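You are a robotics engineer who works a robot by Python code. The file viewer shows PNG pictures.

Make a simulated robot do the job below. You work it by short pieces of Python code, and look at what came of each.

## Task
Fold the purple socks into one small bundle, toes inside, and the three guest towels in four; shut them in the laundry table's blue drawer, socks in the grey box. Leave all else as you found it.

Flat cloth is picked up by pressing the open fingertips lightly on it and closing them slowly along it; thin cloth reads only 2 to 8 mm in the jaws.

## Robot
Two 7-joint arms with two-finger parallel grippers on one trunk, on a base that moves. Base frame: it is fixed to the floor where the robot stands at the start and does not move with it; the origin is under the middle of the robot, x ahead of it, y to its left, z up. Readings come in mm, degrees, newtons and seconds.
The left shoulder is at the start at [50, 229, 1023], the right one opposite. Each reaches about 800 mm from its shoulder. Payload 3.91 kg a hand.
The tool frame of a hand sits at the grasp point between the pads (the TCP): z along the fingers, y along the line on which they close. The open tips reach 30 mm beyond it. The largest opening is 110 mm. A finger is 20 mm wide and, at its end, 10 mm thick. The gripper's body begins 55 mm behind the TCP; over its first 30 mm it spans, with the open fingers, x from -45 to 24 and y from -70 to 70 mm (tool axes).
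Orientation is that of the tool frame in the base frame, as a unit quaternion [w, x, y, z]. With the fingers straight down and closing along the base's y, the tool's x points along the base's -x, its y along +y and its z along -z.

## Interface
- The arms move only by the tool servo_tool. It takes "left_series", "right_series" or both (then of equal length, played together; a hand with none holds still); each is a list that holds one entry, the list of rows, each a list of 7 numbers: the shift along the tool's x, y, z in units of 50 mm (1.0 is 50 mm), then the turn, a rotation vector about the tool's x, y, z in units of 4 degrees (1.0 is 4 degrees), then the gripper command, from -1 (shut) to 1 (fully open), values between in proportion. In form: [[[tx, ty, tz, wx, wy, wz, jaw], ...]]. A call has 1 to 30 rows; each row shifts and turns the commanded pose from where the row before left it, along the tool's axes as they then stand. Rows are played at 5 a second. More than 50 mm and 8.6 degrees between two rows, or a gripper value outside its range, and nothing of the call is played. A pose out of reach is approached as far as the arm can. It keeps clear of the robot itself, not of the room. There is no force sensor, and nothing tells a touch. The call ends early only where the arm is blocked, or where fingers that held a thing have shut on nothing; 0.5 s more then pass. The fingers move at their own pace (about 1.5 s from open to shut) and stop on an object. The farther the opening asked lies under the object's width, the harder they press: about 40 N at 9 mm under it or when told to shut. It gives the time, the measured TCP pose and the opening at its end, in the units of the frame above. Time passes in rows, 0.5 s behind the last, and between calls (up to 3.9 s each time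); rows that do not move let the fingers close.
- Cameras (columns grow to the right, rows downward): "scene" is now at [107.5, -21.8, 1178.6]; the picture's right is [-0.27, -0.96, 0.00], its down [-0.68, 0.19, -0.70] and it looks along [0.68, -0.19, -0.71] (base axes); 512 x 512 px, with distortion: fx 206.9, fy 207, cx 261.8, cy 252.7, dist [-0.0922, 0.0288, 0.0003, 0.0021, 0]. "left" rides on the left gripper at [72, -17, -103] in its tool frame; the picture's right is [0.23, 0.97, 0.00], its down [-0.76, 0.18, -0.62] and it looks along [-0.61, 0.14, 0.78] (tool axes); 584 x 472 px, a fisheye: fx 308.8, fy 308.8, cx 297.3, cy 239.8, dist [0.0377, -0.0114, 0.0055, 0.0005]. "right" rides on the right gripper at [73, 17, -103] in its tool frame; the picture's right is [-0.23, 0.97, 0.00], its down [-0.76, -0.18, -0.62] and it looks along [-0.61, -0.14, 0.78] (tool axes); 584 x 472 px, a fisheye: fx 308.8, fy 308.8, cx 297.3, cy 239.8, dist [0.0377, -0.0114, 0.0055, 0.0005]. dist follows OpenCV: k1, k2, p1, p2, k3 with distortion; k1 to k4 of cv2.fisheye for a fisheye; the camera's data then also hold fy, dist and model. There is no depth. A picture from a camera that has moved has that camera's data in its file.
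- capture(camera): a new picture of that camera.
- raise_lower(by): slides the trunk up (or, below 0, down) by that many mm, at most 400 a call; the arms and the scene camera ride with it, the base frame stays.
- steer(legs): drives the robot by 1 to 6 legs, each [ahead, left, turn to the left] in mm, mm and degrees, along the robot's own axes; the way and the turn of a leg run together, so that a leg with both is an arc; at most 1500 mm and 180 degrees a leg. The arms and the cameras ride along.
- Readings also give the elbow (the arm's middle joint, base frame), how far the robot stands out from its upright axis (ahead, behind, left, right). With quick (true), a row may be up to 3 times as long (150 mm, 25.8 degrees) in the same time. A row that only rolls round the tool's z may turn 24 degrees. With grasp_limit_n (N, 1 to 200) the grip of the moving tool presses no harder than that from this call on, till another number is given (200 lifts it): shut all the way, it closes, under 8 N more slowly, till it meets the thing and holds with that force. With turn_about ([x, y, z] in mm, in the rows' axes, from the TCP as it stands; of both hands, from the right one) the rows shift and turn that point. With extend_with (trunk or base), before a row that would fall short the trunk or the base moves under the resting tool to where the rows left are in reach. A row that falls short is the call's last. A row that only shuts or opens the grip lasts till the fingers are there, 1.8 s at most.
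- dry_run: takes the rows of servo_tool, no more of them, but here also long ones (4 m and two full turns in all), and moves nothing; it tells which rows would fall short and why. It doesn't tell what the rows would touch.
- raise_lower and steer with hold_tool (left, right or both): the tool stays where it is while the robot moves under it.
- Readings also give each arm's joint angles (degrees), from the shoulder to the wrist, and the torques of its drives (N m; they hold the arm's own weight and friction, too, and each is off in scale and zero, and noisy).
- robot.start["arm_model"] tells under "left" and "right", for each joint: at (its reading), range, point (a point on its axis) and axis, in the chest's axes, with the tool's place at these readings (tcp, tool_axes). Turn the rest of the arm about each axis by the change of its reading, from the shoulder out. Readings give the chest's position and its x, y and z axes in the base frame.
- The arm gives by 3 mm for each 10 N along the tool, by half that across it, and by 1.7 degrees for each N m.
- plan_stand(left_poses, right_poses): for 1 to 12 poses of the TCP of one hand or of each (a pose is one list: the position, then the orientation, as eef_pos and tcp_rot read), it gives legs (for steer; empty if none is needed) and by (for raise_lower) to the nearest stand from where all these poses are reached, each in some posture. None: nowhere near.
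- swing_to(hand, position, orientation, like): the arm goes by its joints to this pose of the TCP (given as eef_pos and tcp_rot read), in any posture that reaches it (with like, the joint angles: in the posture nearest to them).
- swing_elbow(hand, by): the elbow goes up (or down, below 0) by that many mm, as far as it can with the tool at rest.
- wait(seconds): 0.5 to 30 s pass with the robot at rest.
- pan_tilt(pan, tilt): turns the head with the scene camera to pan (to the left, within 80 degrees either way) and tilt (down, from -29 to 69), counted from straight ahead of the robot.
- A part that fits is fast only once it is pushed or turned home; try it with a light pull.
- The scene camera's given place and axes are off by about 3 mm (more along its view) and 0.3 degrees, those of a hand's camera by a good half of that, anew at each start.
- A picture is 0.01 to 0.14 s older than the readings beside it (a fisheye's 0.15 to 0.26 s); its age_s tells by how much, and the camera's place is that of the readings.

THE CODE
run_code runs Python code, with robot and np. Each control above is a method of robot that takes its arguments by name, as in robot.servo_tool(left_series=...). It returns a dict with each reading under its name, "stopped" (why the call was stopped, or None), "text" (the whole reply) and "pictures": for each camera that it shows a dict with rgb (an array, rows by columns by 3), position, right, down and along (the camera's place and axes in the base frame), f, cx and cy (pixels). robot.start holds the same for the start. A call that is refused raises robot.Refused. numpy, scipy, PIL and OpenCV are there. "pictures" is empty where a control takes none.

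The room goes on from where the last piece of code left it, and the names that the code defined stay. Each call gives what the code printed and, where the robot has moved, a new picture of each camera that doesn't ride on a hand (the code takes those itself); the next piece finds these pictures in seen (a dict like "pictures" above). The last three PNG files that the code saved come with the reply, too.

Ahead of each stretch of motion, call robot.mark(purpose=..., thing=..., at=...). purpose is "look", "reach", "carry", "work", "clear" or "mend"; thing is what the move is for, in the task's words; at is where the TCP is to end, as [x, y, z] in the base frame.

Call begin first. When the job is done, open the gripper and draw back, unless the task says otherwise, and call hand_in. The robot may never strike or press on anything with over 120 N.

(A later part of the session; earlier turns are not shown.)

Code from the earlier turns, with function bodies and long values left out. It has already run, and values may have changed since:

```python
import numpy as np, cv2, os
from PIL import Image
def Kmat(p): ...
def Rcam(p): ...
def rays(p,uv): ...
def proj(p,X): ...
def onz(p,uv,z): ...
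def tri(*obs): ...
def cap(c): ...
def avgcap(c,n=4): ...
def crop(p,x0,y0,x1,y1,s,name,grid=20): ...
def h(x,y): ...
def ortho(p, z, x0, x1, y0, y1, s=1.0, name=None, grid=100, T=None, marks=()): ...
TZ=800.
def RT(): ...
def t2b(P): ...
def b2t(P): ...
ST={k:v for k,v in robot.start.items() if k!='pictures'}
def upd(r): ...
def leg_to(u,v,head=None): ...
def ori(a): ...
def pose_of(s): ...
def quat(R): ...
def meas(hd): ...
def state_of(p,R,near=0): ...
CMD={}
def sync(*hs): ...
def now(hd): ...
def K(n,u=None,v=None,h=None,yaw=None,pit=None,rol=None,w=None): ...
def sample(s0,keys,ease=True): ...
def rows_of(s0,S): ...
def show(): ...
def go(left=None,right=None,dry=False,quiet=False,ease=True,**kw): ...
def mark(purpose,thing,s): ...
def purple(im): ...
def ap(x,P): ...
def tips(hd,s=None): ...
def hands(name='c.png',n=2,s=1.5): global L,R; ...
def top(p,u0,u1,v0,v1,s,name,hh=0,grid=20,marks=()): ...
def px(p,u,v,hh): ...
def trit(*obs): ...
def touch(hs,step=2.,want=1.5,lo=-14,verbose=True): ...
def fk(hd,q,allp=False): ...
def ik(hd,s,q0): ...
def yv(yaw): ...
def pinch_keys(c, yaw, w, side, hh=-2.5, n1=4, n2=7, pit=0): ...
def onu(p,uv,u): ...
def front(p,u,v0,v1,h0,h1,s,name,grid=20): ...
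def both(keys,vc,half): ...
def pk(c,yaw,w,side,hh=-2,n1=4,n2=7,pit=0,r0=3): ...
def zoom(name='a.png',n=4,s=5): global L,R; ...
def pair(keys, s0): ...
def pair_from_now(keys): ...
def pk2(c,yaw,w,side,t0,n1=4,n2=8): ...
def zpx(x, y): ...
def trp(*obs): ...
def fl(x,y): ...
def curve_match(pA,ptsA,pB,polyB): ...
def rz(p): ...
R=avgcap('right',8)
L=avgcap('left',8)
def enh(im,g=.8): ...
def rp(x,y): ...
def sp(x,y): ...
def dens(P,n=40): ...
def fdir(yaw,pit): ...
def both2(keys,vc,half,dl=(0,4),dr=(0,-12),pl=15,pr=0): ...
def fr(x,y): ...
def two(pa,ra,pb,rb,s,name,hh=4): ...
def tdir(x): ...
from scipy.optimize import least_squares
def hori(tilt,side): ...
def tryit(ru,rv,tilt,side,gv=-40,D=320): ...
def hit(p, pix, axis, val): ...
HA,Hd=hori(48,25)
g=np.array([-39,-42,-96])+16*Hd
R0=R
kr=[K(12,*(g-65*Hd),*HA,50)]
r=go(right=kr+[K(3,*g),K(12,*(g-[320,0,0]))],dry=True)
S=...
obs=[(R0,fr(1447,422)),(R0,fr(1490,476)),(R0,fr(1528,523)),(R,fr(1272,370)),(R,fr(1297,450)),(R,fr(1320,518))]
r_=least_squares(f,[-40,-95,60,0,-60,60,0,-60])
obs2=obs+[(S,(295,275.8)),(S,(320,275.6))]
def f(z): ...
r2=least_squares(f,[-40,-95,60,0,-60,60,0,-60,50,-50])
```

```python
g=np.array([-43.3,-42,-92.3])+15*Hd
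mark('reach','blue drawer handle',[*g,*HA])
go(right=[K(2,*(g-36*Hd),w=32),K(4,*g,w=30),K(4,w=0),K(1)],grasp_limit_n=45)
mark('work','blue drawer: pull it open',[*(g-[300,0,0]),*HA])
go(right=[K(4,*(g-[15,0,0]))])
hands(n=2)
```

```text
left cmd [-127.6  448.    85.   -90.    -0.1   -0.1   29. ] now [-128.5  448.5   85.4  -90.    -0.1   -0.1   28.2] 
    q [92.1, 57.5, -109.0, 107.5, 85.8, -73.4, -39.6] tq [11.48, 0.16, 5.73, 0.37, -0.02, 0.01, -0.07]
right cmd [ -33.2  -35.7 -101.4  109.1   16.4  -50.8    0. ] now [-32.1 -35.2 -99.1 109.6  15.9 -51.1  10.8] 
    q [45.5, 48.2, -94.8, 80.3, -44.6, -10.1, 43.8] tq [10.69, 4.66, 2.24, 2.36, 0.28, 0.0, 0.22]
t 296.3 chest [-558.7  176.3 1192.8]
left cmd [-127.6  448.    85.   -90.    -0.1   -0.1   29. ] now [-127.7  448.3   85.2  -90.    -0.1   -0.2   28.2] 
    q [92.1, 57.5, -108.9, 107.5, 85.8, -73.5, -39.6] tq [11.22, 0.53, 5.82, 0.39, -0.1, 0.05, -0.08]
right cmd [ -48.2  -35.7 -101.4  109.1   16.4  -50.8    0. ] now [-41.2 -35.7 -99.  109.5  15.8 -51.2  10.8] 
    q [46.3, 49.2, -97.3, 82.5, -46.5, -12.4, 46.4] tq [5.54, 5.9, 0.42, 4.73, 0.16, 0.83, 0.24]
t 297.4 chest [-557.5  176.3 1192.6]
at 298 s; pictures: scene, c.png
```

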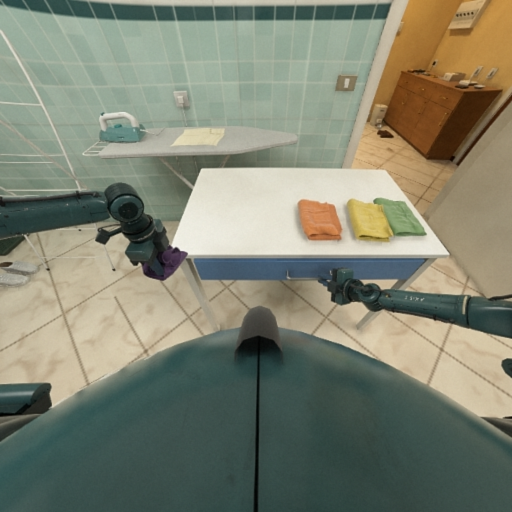

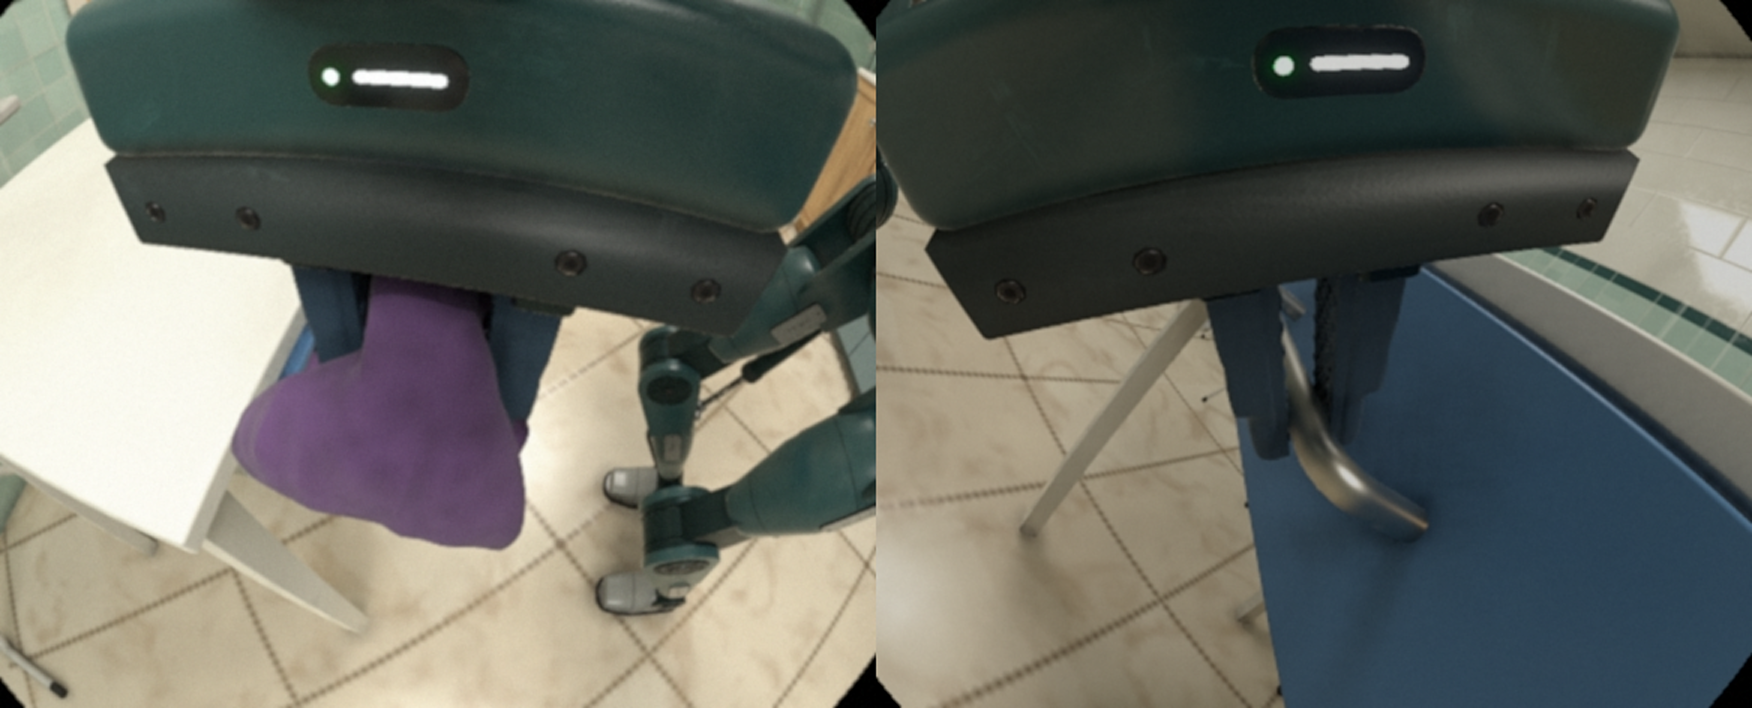

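```python
g=g+[0,0,2]
go(right=[K(15,*(g-[265,0,0]))])
hands(n=2)
S=avgcap('scene',4)
crop(S,130,170,480,380,4,'a.png')
```

```text
left cmd [-127.6  448.    85.   -90.    -0.1   -0.1   29. ] now [-128.   448.3   85.1  -90.    -0.1   -0.2   28.2] 
    q [92.1, 57.5, -108.9, 107.5, 85.8, -73.5, -39.6] tq [11.46, 0.37, 6.0, 0.47, -0.04, 0.0, -0.03]
right cmd [-298.2  -35.7  -99.4  109.1   16.4  -50.8    0. ] now [-289.6  -35.7  -96.1  109.5   15.5  -51.9   10.8] 
    q [21.6, 66.1, -103.1, 112.7, -67.6, -41.6, 47.5] tq [-7.31, 6.61, -5.8, 5.88, 0.25, 1.67, 0.18]
t 305.5 chest [-557.8  176.3 1192.6]
at 308 s; pictures: scene, c.png, a.png
```

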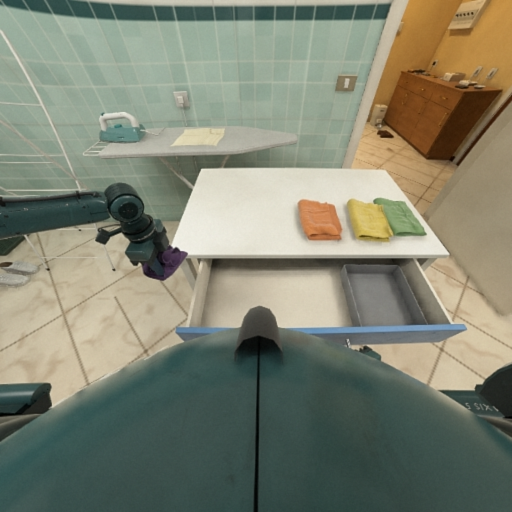

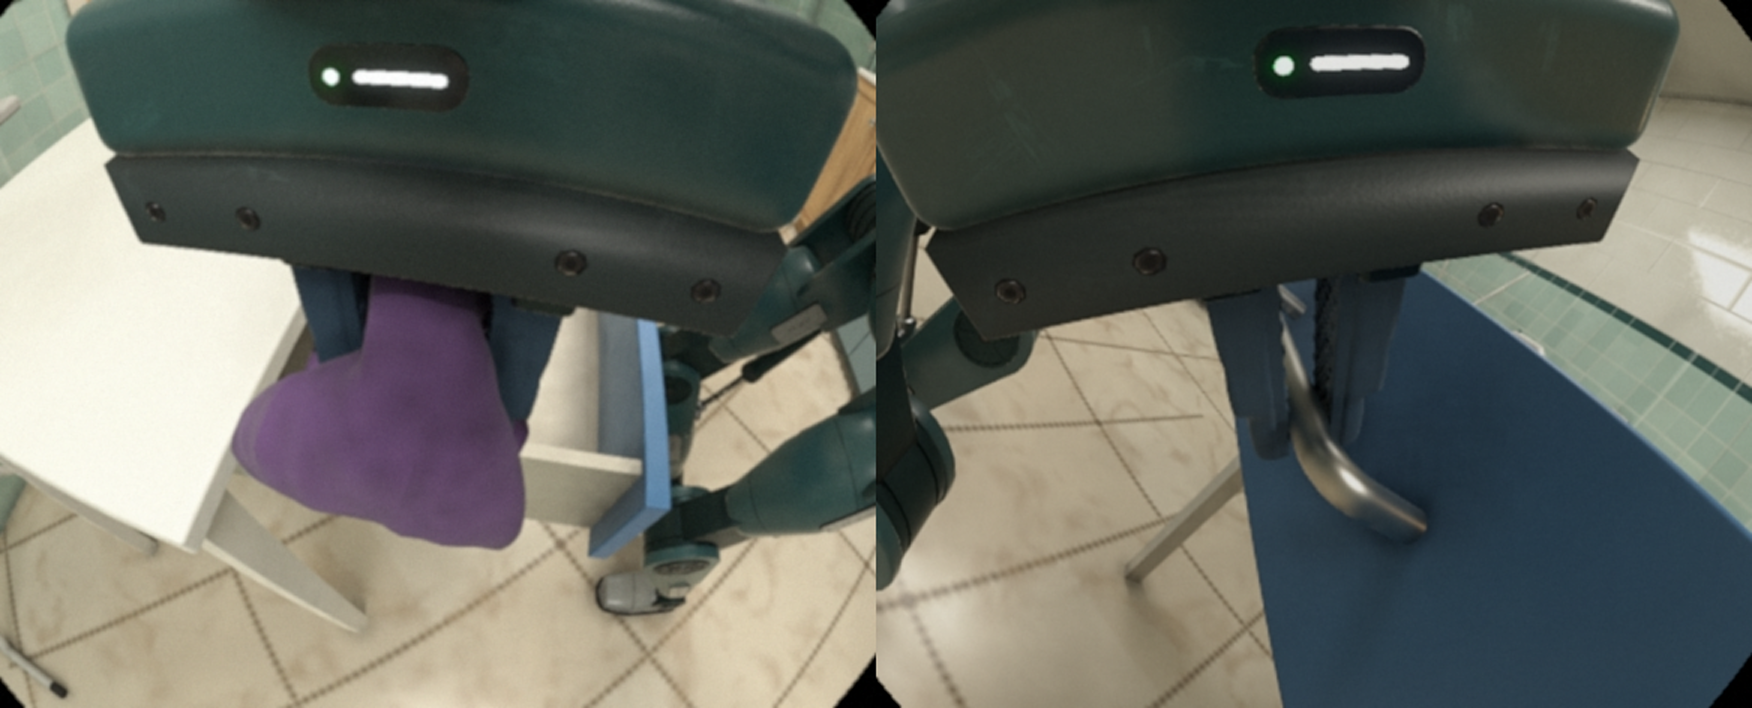

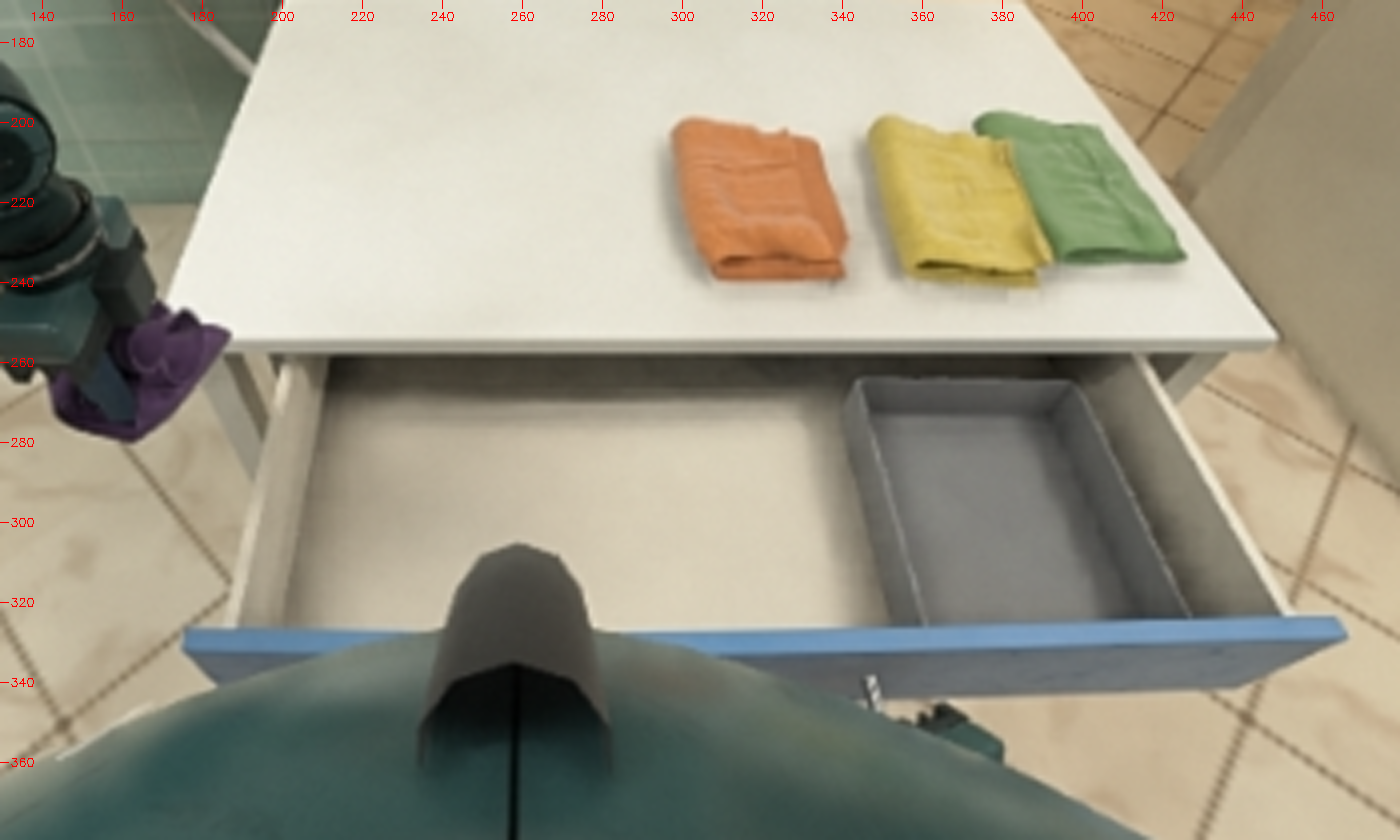

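```python
S=avgcap('scene',8)
def c4(x,y): return (130+(x+.5)/4-.5,170+(y+.5)/4-.5)
print('front top left outer',trp((S,c4(185,651)),(L,fl(669,507))),'inner',trp((S,c4(184,629)),(L,fl(646,507))))
print('side wall top front-left',trp((S,c4(230,628)),(L,fl(640,473))))
print('front bottom corner', hit(L,fl(589,556),1,420),hit(L,fl(609,556),1,420))
print('side wall bottom', hit(L,fl(590,527),1,395))
for hh in (-135,-145):
    print(hh,'floor BL',hit(S,c4(327,392),2,hh),'floor left',hit(S,c4(289,620),2,hh),'floor back',hit(S,c4(800,388),2,hh),'box floor BL',hit(S,c4(872,414),2,hh),'BR',hit(S,c4(1048,412),2,hh),'box outer left',hit(S,c4(847,412),2,hh),hit(S,c4(888,620),2,hh))
for hh in (-65,-75,-85):
    print(hh,'rim BL',hit(S,c4(860,379),2,hh),'BR',hit(S,c4(1072,381),2,hh),'L',hit(S,c4(924,622),2,hh),'R',hit(S,c4(1190,615),2,hh))
im=cv2.resize(np.ascontiguousarray(S['rgb'][250:350,325:475]),None,fx=10,fy=10,interpolation=cv2.INTER_CUBIC); Image.fromarray(enh(im)).save('a.png')
im=cv2.resize(np.ascontiguousarray(S['rgb'][250:350,165:315]),None,fx=10,fy=10,interpolation=cv2.INTER_CUBIC); Image.fromarray(enh(im)).save('b.png')
```

```text
front top left outer (array([-263.7,  415.4,  -27.4]), array([1.2, 1.2])) inner (array([-248.4,  418.6,  -25.5]), array([0.5, 0.5]))
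side wall top front-left (array([-245.9,  391. ,  -34.4]), array([3.4, 3.4]))
front bottom corner [-250.  420. -139.] [-264.1  420.  -131.4]
side wall bottom [-249.3  395.  -141.1]
-135 floor BL [  36.4  379.7 -135. ] floor left [-199.1  377.  -135. ] floor back [  40.8 -100.2 -135. ] box floor BL [   8.3 -166.6 -135. ] BR [   8.9 -351.2 -135. ] box outer left [  10.9 -141.7 -135. ] [-201.1 -126.1 -135. ]
-145 floor BL [  43.7  382.7 -145. ] floor left [-195.4  380.  -145. ] floor back [  48.  -104.3 -145. ] box floor BL [  15.1 -171.6 -145. ] BR [  15.7 -359.  -145. ] box outer left [  17.8 -146.4 -145. ] [-197.4 -130.5 -145. ]
-65 rim BL [  -0.3 -130.1  -65. ] BR [  -3.9 -334.8  -65. ] L [-229.2 -122.1  -65. ] R [-229.9 -335.6  -65. ]
-75 rim BL [   7.2 -135.2  -75. ] BR [   3.5 -343.2  -75. ] L [-225.6 -127.   -75. ] R [-226.2 -344.   -75. ]
-85 rim BL [  14.6 -140.2  -85. ] BR [  10.8 -351.6  -85. ] L [-221.9 -132.   -85. ] R [-222.5 -352.5  -85. ]
at 313 s; pictures: a.png, b.png
```

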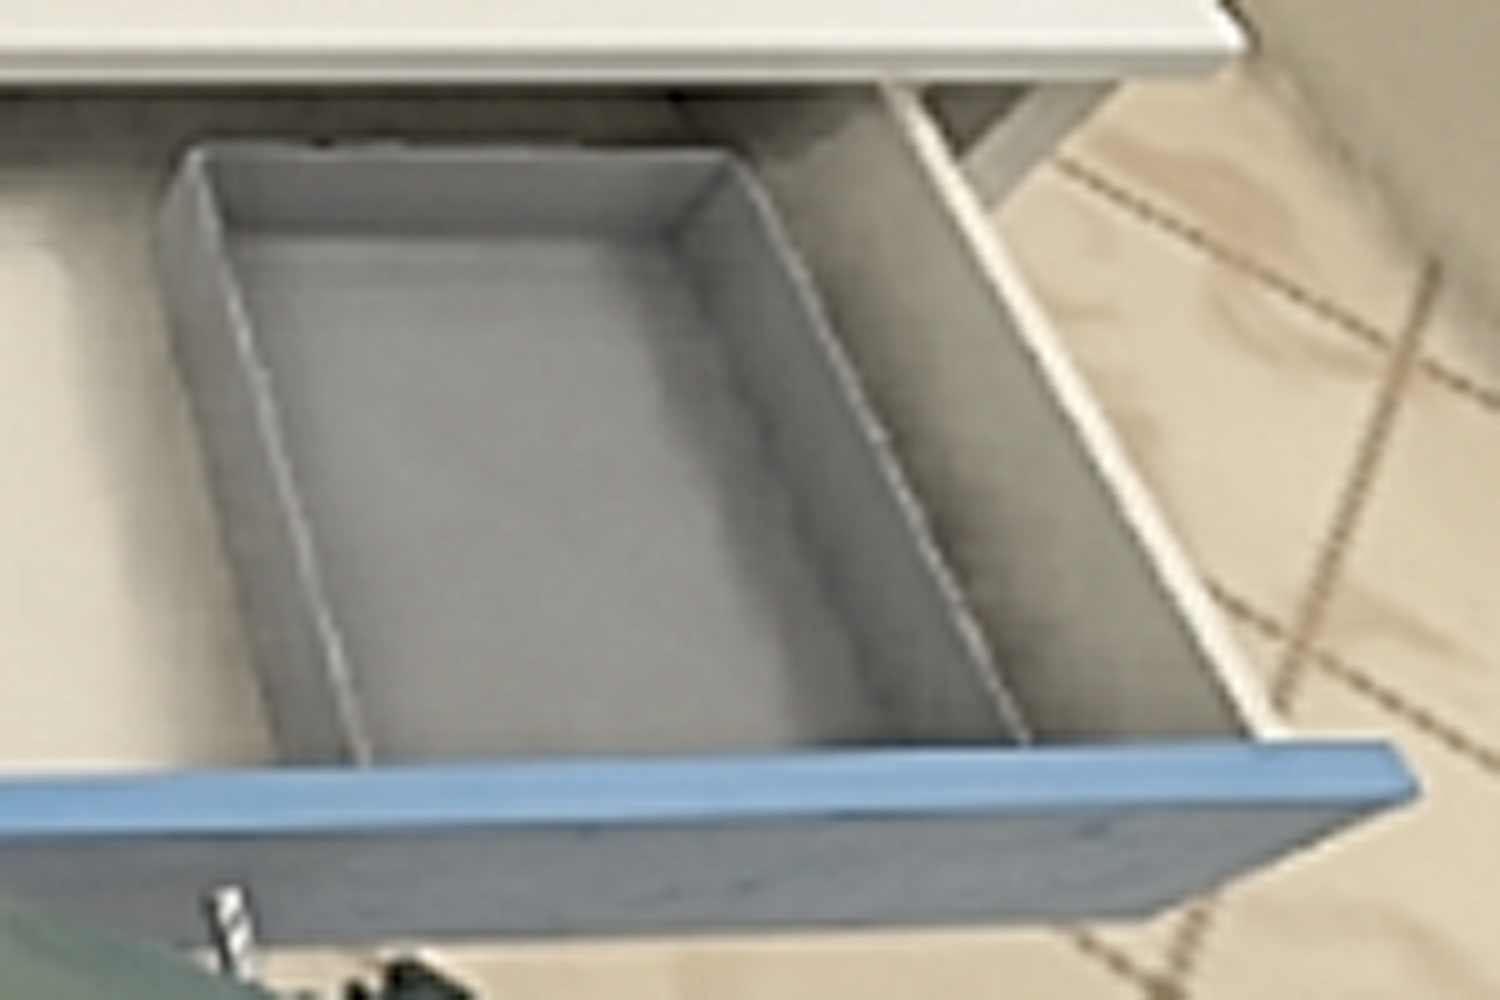

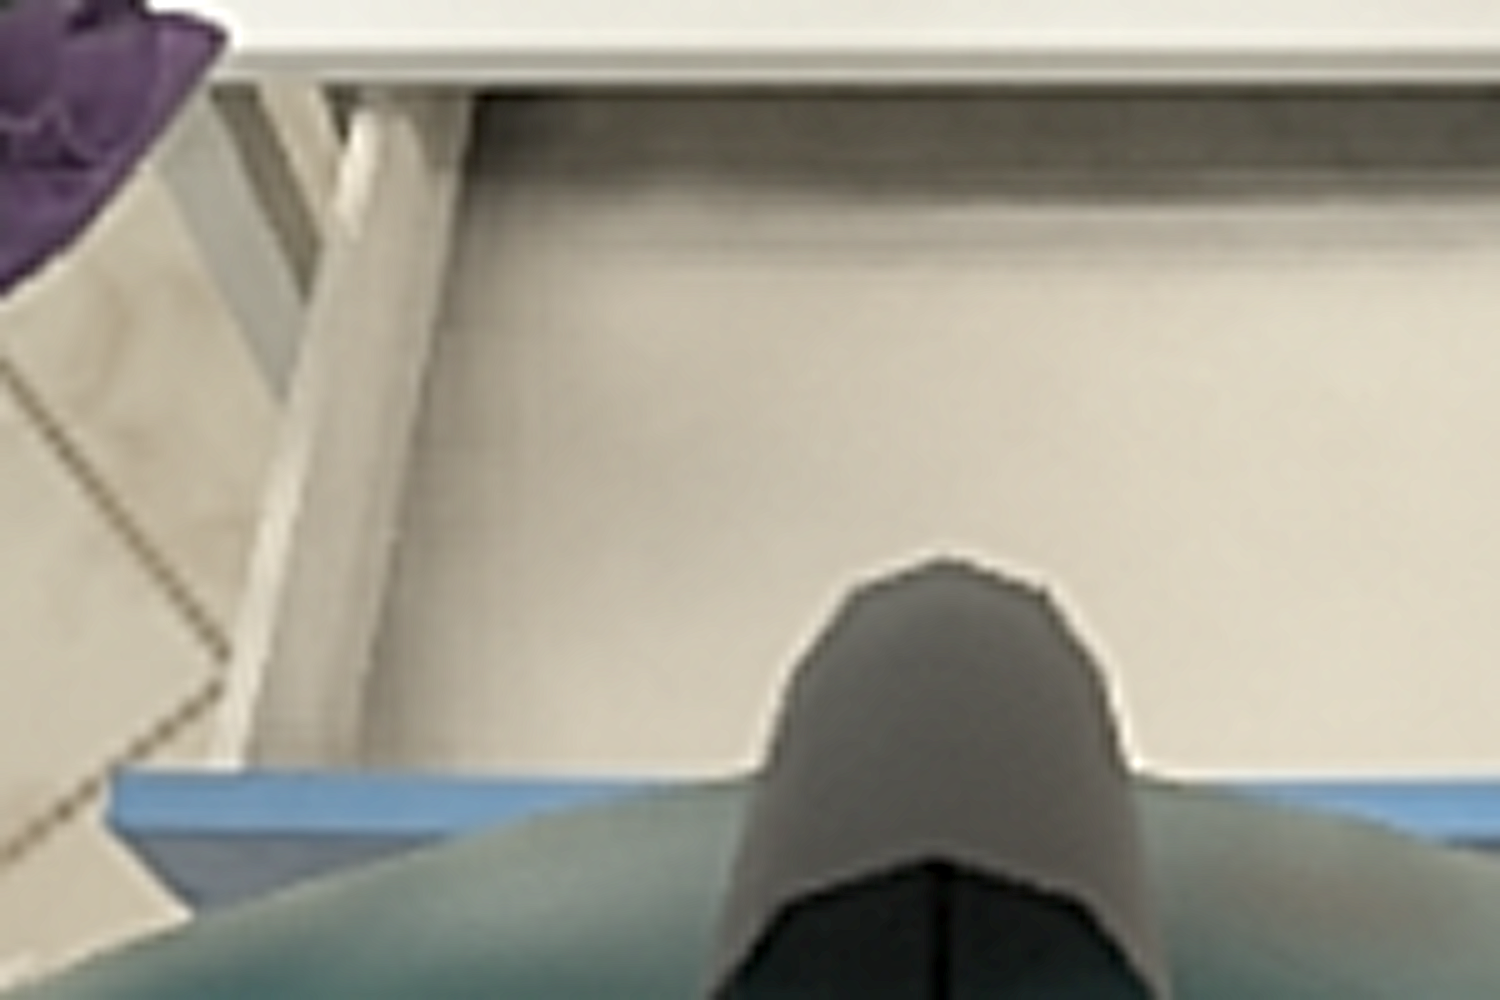

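```python
mark('work','blue drawer: pull it open',[*(g-[320,0,0]),*HA])
D=265
for step in (9,14,16,16):
    D+=step
    go(right=[K(2,*(g-[D,0,0]+[0,0,1.5]))],quiet=True,ease=False)
    lag=now('right')[0]-CMD['right'][0]; print(D,lag,now('right'))
    if lag>12.5: break
S=avgcap('scene',3)
crop(S,130,170,500,400,4,'a.png')
```

```text
274 7.853417073089759 [-299.3  -35.9  -96.1  109.3   15.5  -51.6   10.8]
288 7.362626718651768 [-313.8  -35.7  -95.9  109.4   15.5  -51.7   10.8]
304 7.742556149305756 [-329.5  -35.6  -95.9  109.4   15.5  -51.7   10.8]
320 7.559953875046119 [-345.6  -35.7  -95.8  109.4   15.5  -51.7   10.8]
at 317 s; pictures: scene, a.png
```

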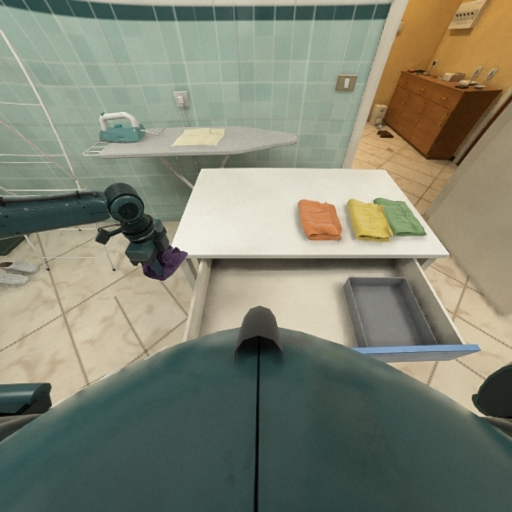

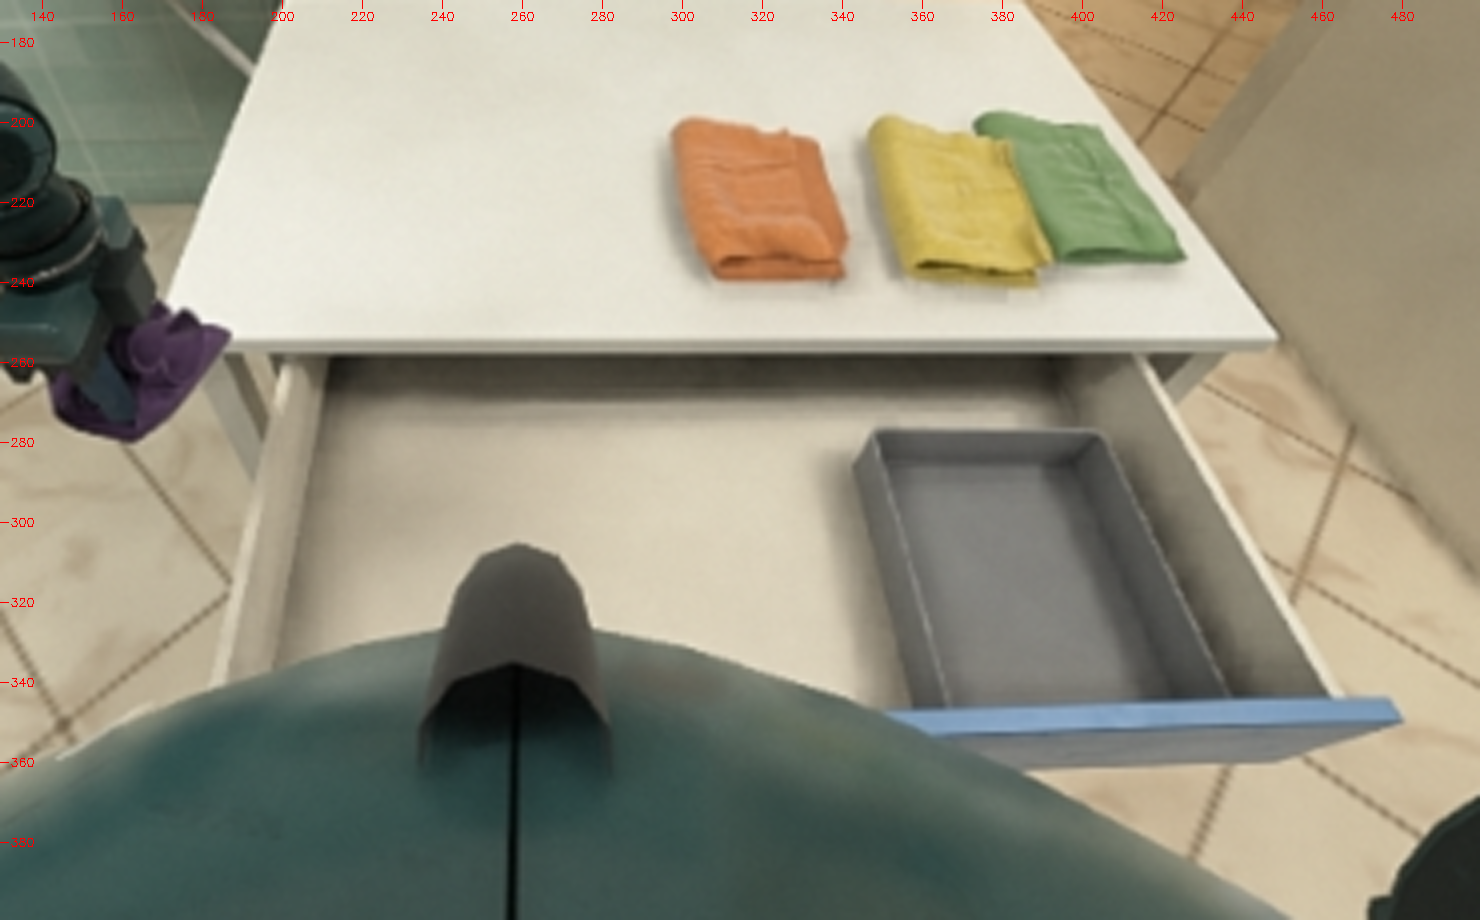

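```python
def emu(ru,rv,hd,poses,start=None,n=30):
    ch=b2t(ST['chest position']); sh=np.array([ch[0]-ru,ch[1]-rv,0,0,0,0,0])
    ks=[]
    for k in (start or []): ks.append(k)
    for nn,p_ in poses: ks.append(K(nn,*(np.array(list(p_)+[30.])+sh)))
    S_=sample(CMD[hd],ks)
    if len(S_)>30: S_=S_[np.unique(np.linspace(0,len(S_)-1,30).round().astype(int))]
    r_=robot.dry_run(**{hd+'_series':[rows_of(CMD[hd],S_).tolist()]})
    return r_['text'][:230]
gp=now('right')[:3]
st=[K(2,*(gp-45*Hd)),K(3,-370,-170,40,95,10,-25,30)]
for ru,rv in ((-520,-70),(-520,-110),(-520,-30)):
    print(ru,rv)
    print(' L socks',emu(ru,rv,'left',[(6,(-160,-215,20,-90,0,0)),(3,(-160,-215,-135,-90,0,0)),(3,(-160,-215,20,-90,0,0)),(4,(75,-60,0,-90,0,6)),(4,(-20,100,200,-90,0,0)),(4,(-50,245,60,-90,0,0)),(4,(-250,245,-104,-90,0,0))]))
    print(' R',emu(ru,rv,'right',[(3,(75,-245,0,84,0,-6)),(3,(0,-100,200,90,0,0)),(3,(-50,88,60,90,0,0)),(4,(-250,88,-104,90,0,0)),(2,(-230,70,30,90,0,0)),(3,(100,-390,0,90,0,-6)),(3,(-50,-62,80,90,0,0)),(3,(-250,-62,-104,90,0,0))],st))
```

```text
-520 -70
 L socks every row is in reach
 R every row is in reach
-520 -110
 L socks every row is in reach
 R right hand would fall short: row 14, 15, 16, 17, 18, 19 (row 14: joint 2 at its end (1 is at the shoulder); short by 63.0 mm and 0.0 degrees; another posture of the arm reaches the last pose; with extend_with the robot looks for a
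-520 -30
 L socks left hand would fall short: row 8, 9, 10 (row 8: the arm would meet the robot's body; short by 39.0 mm and 0.0 degrees; another posture of the arm reaches the last pose; with extend_with the robot looks for a place from which the 
 R every row is in reach
at 317 s; pictures: scene
```

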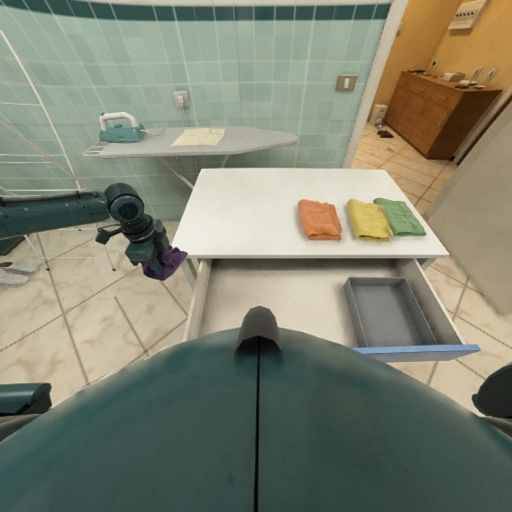

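```python
gp=now('right')[:3]
kr=[K(1,*gp,w=0),K(2,w=32),K(3,*(gp-42*Hd),w=36),K(6,-372,-150,25,98,10,-32,44),K(7,-240,-175,115,88,0,-12,56)]
r=go(right=kr,dry=True)
if 'every row' in r['text']:
    mark('clear','blue drawer handle',[-240,-175,115,88,0,-12])
    go(right=kr)
    hands(n=2)
```

```text
right rows 19 max step 31.5 mm 4.5 deg
right hand would fall short: row 13, 14, 15, 16, 17, 18, 19 (row 13: joint 4 at its end (1 is at the shoulder); short by 8.0 mm and 2.0 degrees; another posture of the arm reaches the last pose; with extend_with the robot looks for a place from which the rows are in reach)
at 317 s; pictures: scene
```

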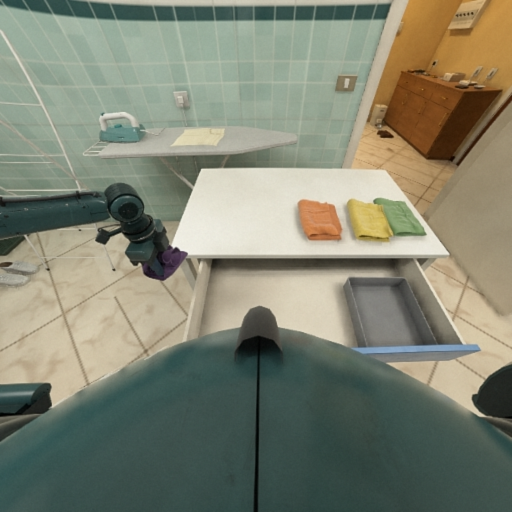

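```python
for mid,end in (((-368,-150,2,98,12,-26,44),(-200,-185,85,88,0,-6,56)),((-365,-190,2,98,16,-22,44),(-190,-195,80,88,0,-4,56))):
    kr=[K(1,*gp,w=0),K(2,w=32),K(3,*(gp-42*Hd),w=36),K(6,*mid),K(7,*end)]
    r=go(right=kr,dry=True)
    if 'every row' in r['text']:
        S_=sample(CMD['right'],kr); print(S_.round(0))
        break
```

```text
right rows 19 max step 37.4 mm 5.5 deg
every row is in reach
[[-346.  -36.  -96.  109.   16.  -51.    0.]
 [-346.  -36.  -96.  109.   16.  -51.   16.]
 [-346.  -36.  -96.  109.   16.  -51.   32.]
 [-353.  -38.  -91.  109.   16.  -51.   33.]
 [-367.  -45.  -81.  109.   16.  -51.   35.]
 [-374.  -53.  -70.  109.   16.  -51.   36.]
 [-374.  -65.  -60.  109.   16.  -49.   37.]
 [-373.  -82.  -48.  107.   16.  -46.   39.]
 [-372. -102.  -36.  105.   15.  -41.   40.]
 [-371. -122.  -23.  102.   14.  -35.   41.]
 [-370. -139.  -10.  100.   13.  -30.   43.]
 [-368. -150.    2.   98.   12.  -26.   44.]
 [-359. -157.   15.   96.   11.  -23.   46.]
 [-337. -164.   29.   95.    9.  -19.   47.]
 [-307. -170.   43.   93.    7.  -16.   49.]
 [-274. -175.   56.   91.    5.  -12.   51.]
 [-242. -179.   69.   90.    3.  -10.   53.]
 [-216. -183.   78.   89.    1.   -8.   54.]
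 [-200. -185.   85.   88.    0.   -6.   56.]]
at 317 s; pictures: scene
```

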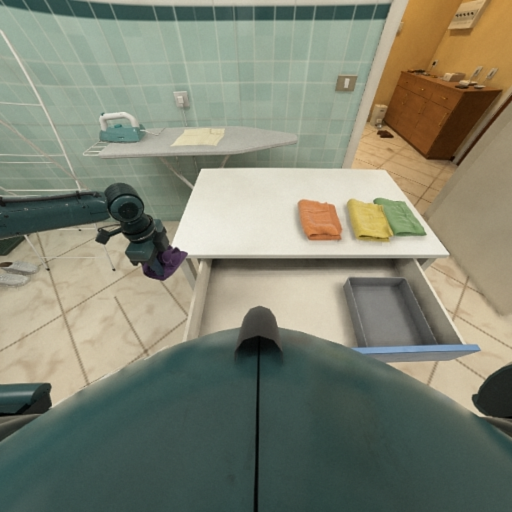

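```python
mark('clear','blue drawer handle',[-200,-185,85,88,0,-6])
go(right=kr)
hands(n=2)
for q in ((650,495),): pass
```

```text
left cmd [-127.6  448.    85.   -90.    -0.1   -0.1   29. ] now [-128.1  448.2   85.3  -90.    -0.1   -0.1   28.2] 
    q [92.1, 57.4, -109.0, 107.5, 85.8, -73.4, -39.6] tq [11.0, 1.14, 5.82, 0.03, 0.02, 0.08, -0.14]
right cmd [-200. -185.   85.   88.    0.   -6.   56.] now [-201.4 -184.7   85.1   87.9   -0.1   -6.    55.8] 
    q [-36.8, 118.9, 4.7, 123.3, 86.0, -44.5, -40.3] tq [11.43, 7.39, 3.94, -0.6, -0.17, -0.02, -0.06]
t 321.0 chest [-558.6  176.1 1193. ]
at 321 s; pictures: scene, c.png
```

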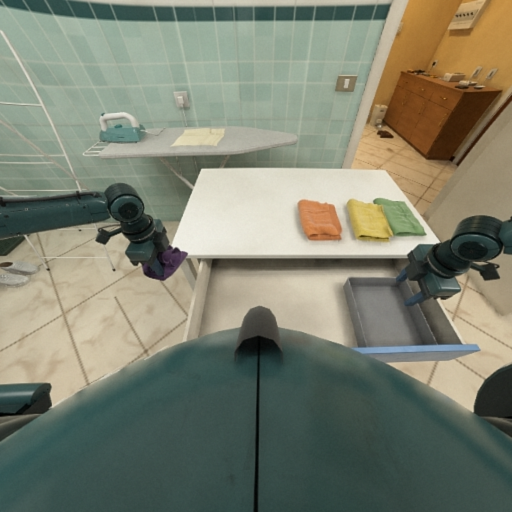

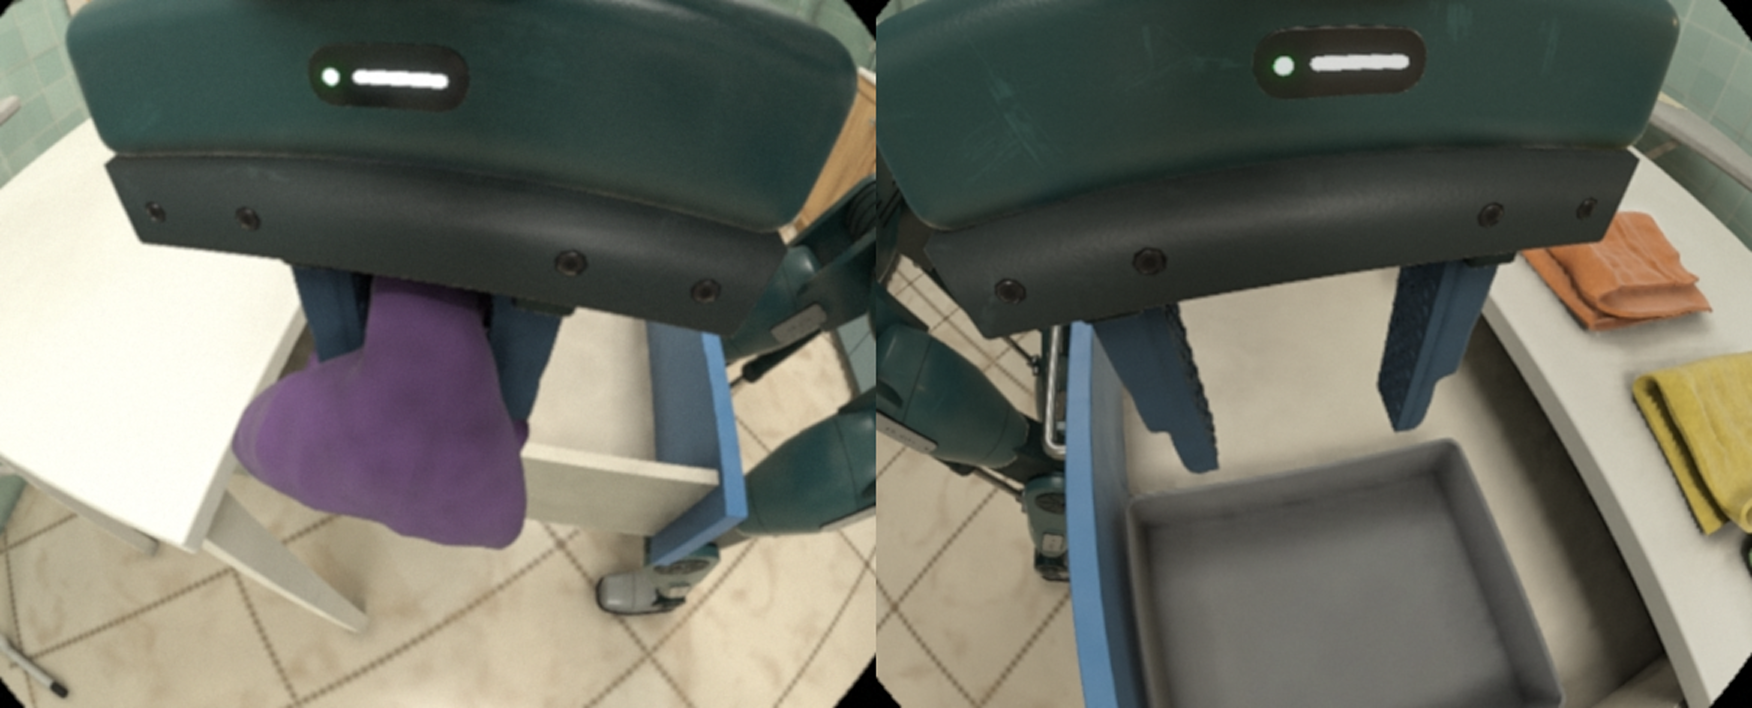

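```python
S=avgcap('scene',6)
for vv in (60,90):
    print(vv,[hit(R,fr(*q),1,vv).round(0) for q in ((1060,490),(1035,425),(985,378),(940,340),(900,320),(880,290))])
print('box rim BL',trp((R,fr(1453,440)),(S,c4(877,430))))
print('box floor BL',trp((R,fr(1435,473)),(S,c4(886,464))))
print('box rim FL',hit(R,fr(1130,502),2,-82),'BR',hit(R,fr(1563,703),2,-82))
print('front wall floor line',hit(R,fr(1125,450),0,-305),hit(L,fl(655,430),0,-305))
crop(S,325,260,485,370,8,'a.png')
```

```text
60 [array([-478.,   60., -458.]), array([-443.,   60., -264.]), array([-464.,   60., -161.]), array([-485.,   60.,  -93.]), array([-514.,   60.,  -58.]), array([-515.,   60.,  -19.])]
90 [array([-501.,   90., -523.]), array([-462.,   90., -309.]), array([-485.,   90., -197.]), array([-509.,   90., -123.]), array([-541.,   90.,  -84.]), array([-541.,   90.,  -41.])]
box rim BL (array([ -51.8, -136.6,  -75.7]), array([2.1, 2.1]))
box floor BL (array([ -66.7, -149.9, -103.4]), array([1.2, 1.2]))
box rim FL [-292.7 -131.7  -82. ] BR [ -52.4 -347.3  -82. ]
front wall floor line [-305.   -57.7 -143.3] [-305.   297.9 -132. ]
at 321 s; pictures: a.png
```

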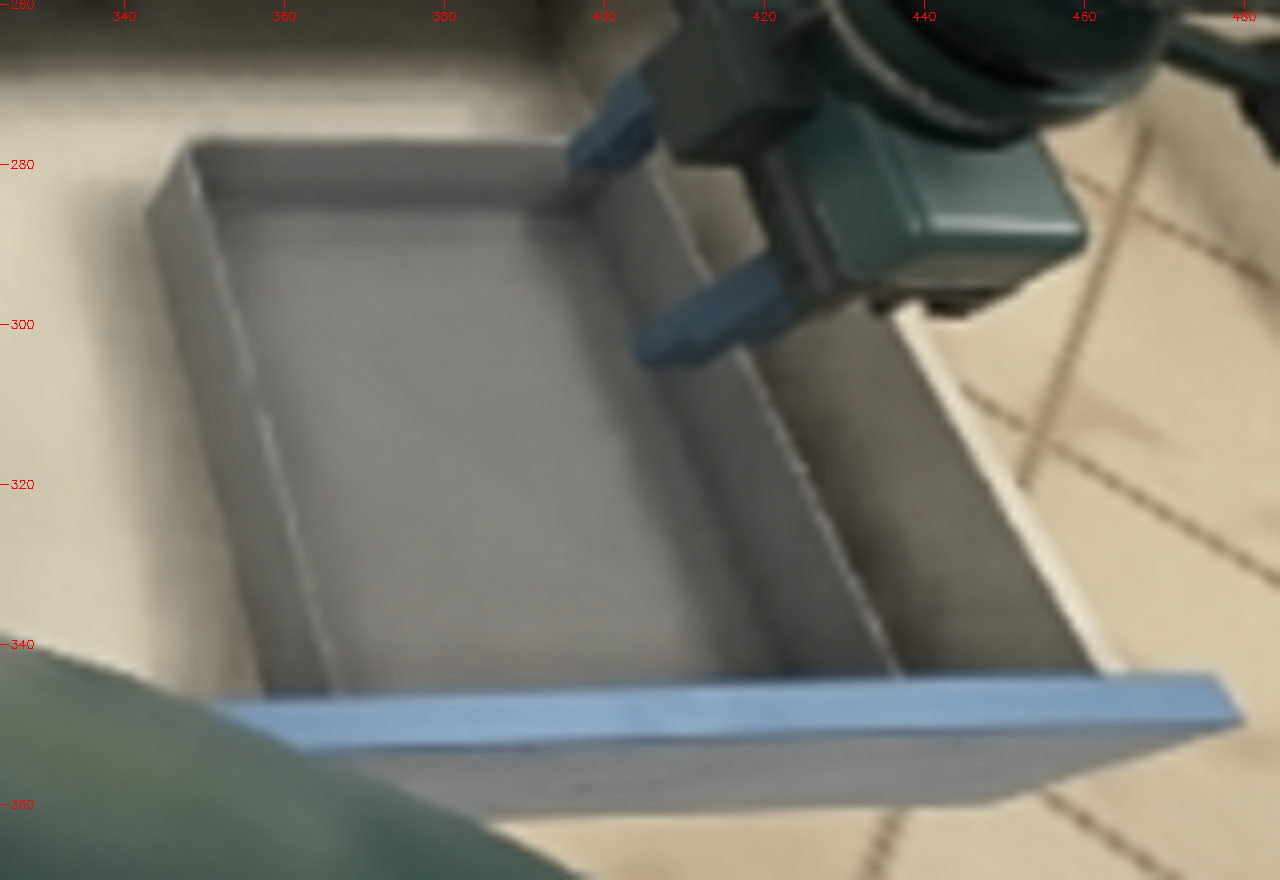

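```python
S1,R1=S,R
mark('carry','purple socks',[-90,202,85,-90,0,0])
upd(robot.steer(legs=[leg_to(-522,-70)])); wl,wr=CMD['left'][6],CMD['right'][6]; sync(); CMD['left'][6]=wl; CMD['right'][6]=wr; show(); print(ST['stopped'])
hands(n=3)
S=avgcap('scene',6)
crop(S,250,260,410,370,8,'a.png')
top(S,0,340,-480,60,2.6,'b.png',hh=15)
```

```text
left cmd [-92.4 200.6  85.3 -90.   -0.2  -0.1  29. ] now [-92.4 200.6  85.3 -90.   -0.2  -0.1  28.2] 
    q [92.1, 57.5, -109.0, 107.5, 85.8, -73.4, -39.6] tq [11.43, 0.25, 5.9, 0.48, -0.05, -0.01, -0.05]
right cmd [-165.7 -432.5   84.8   87.8   -0.    -6.1   56. ] now [-165.7 -432.5   84.8   87.8   -0.    -6.1   55.8] 
    q [-36.7, 118.8, 4.6, 123.3, 85.8, -44.4, -40.2] tq [10.91, 7.62, 4.21, -0.96, -0.07, -0.08, -0.12]
t 330.0 chest [-522.9  -72.  1193.2]
None
at 330 s; pictures: scene, c.png, a.png, b.png
```

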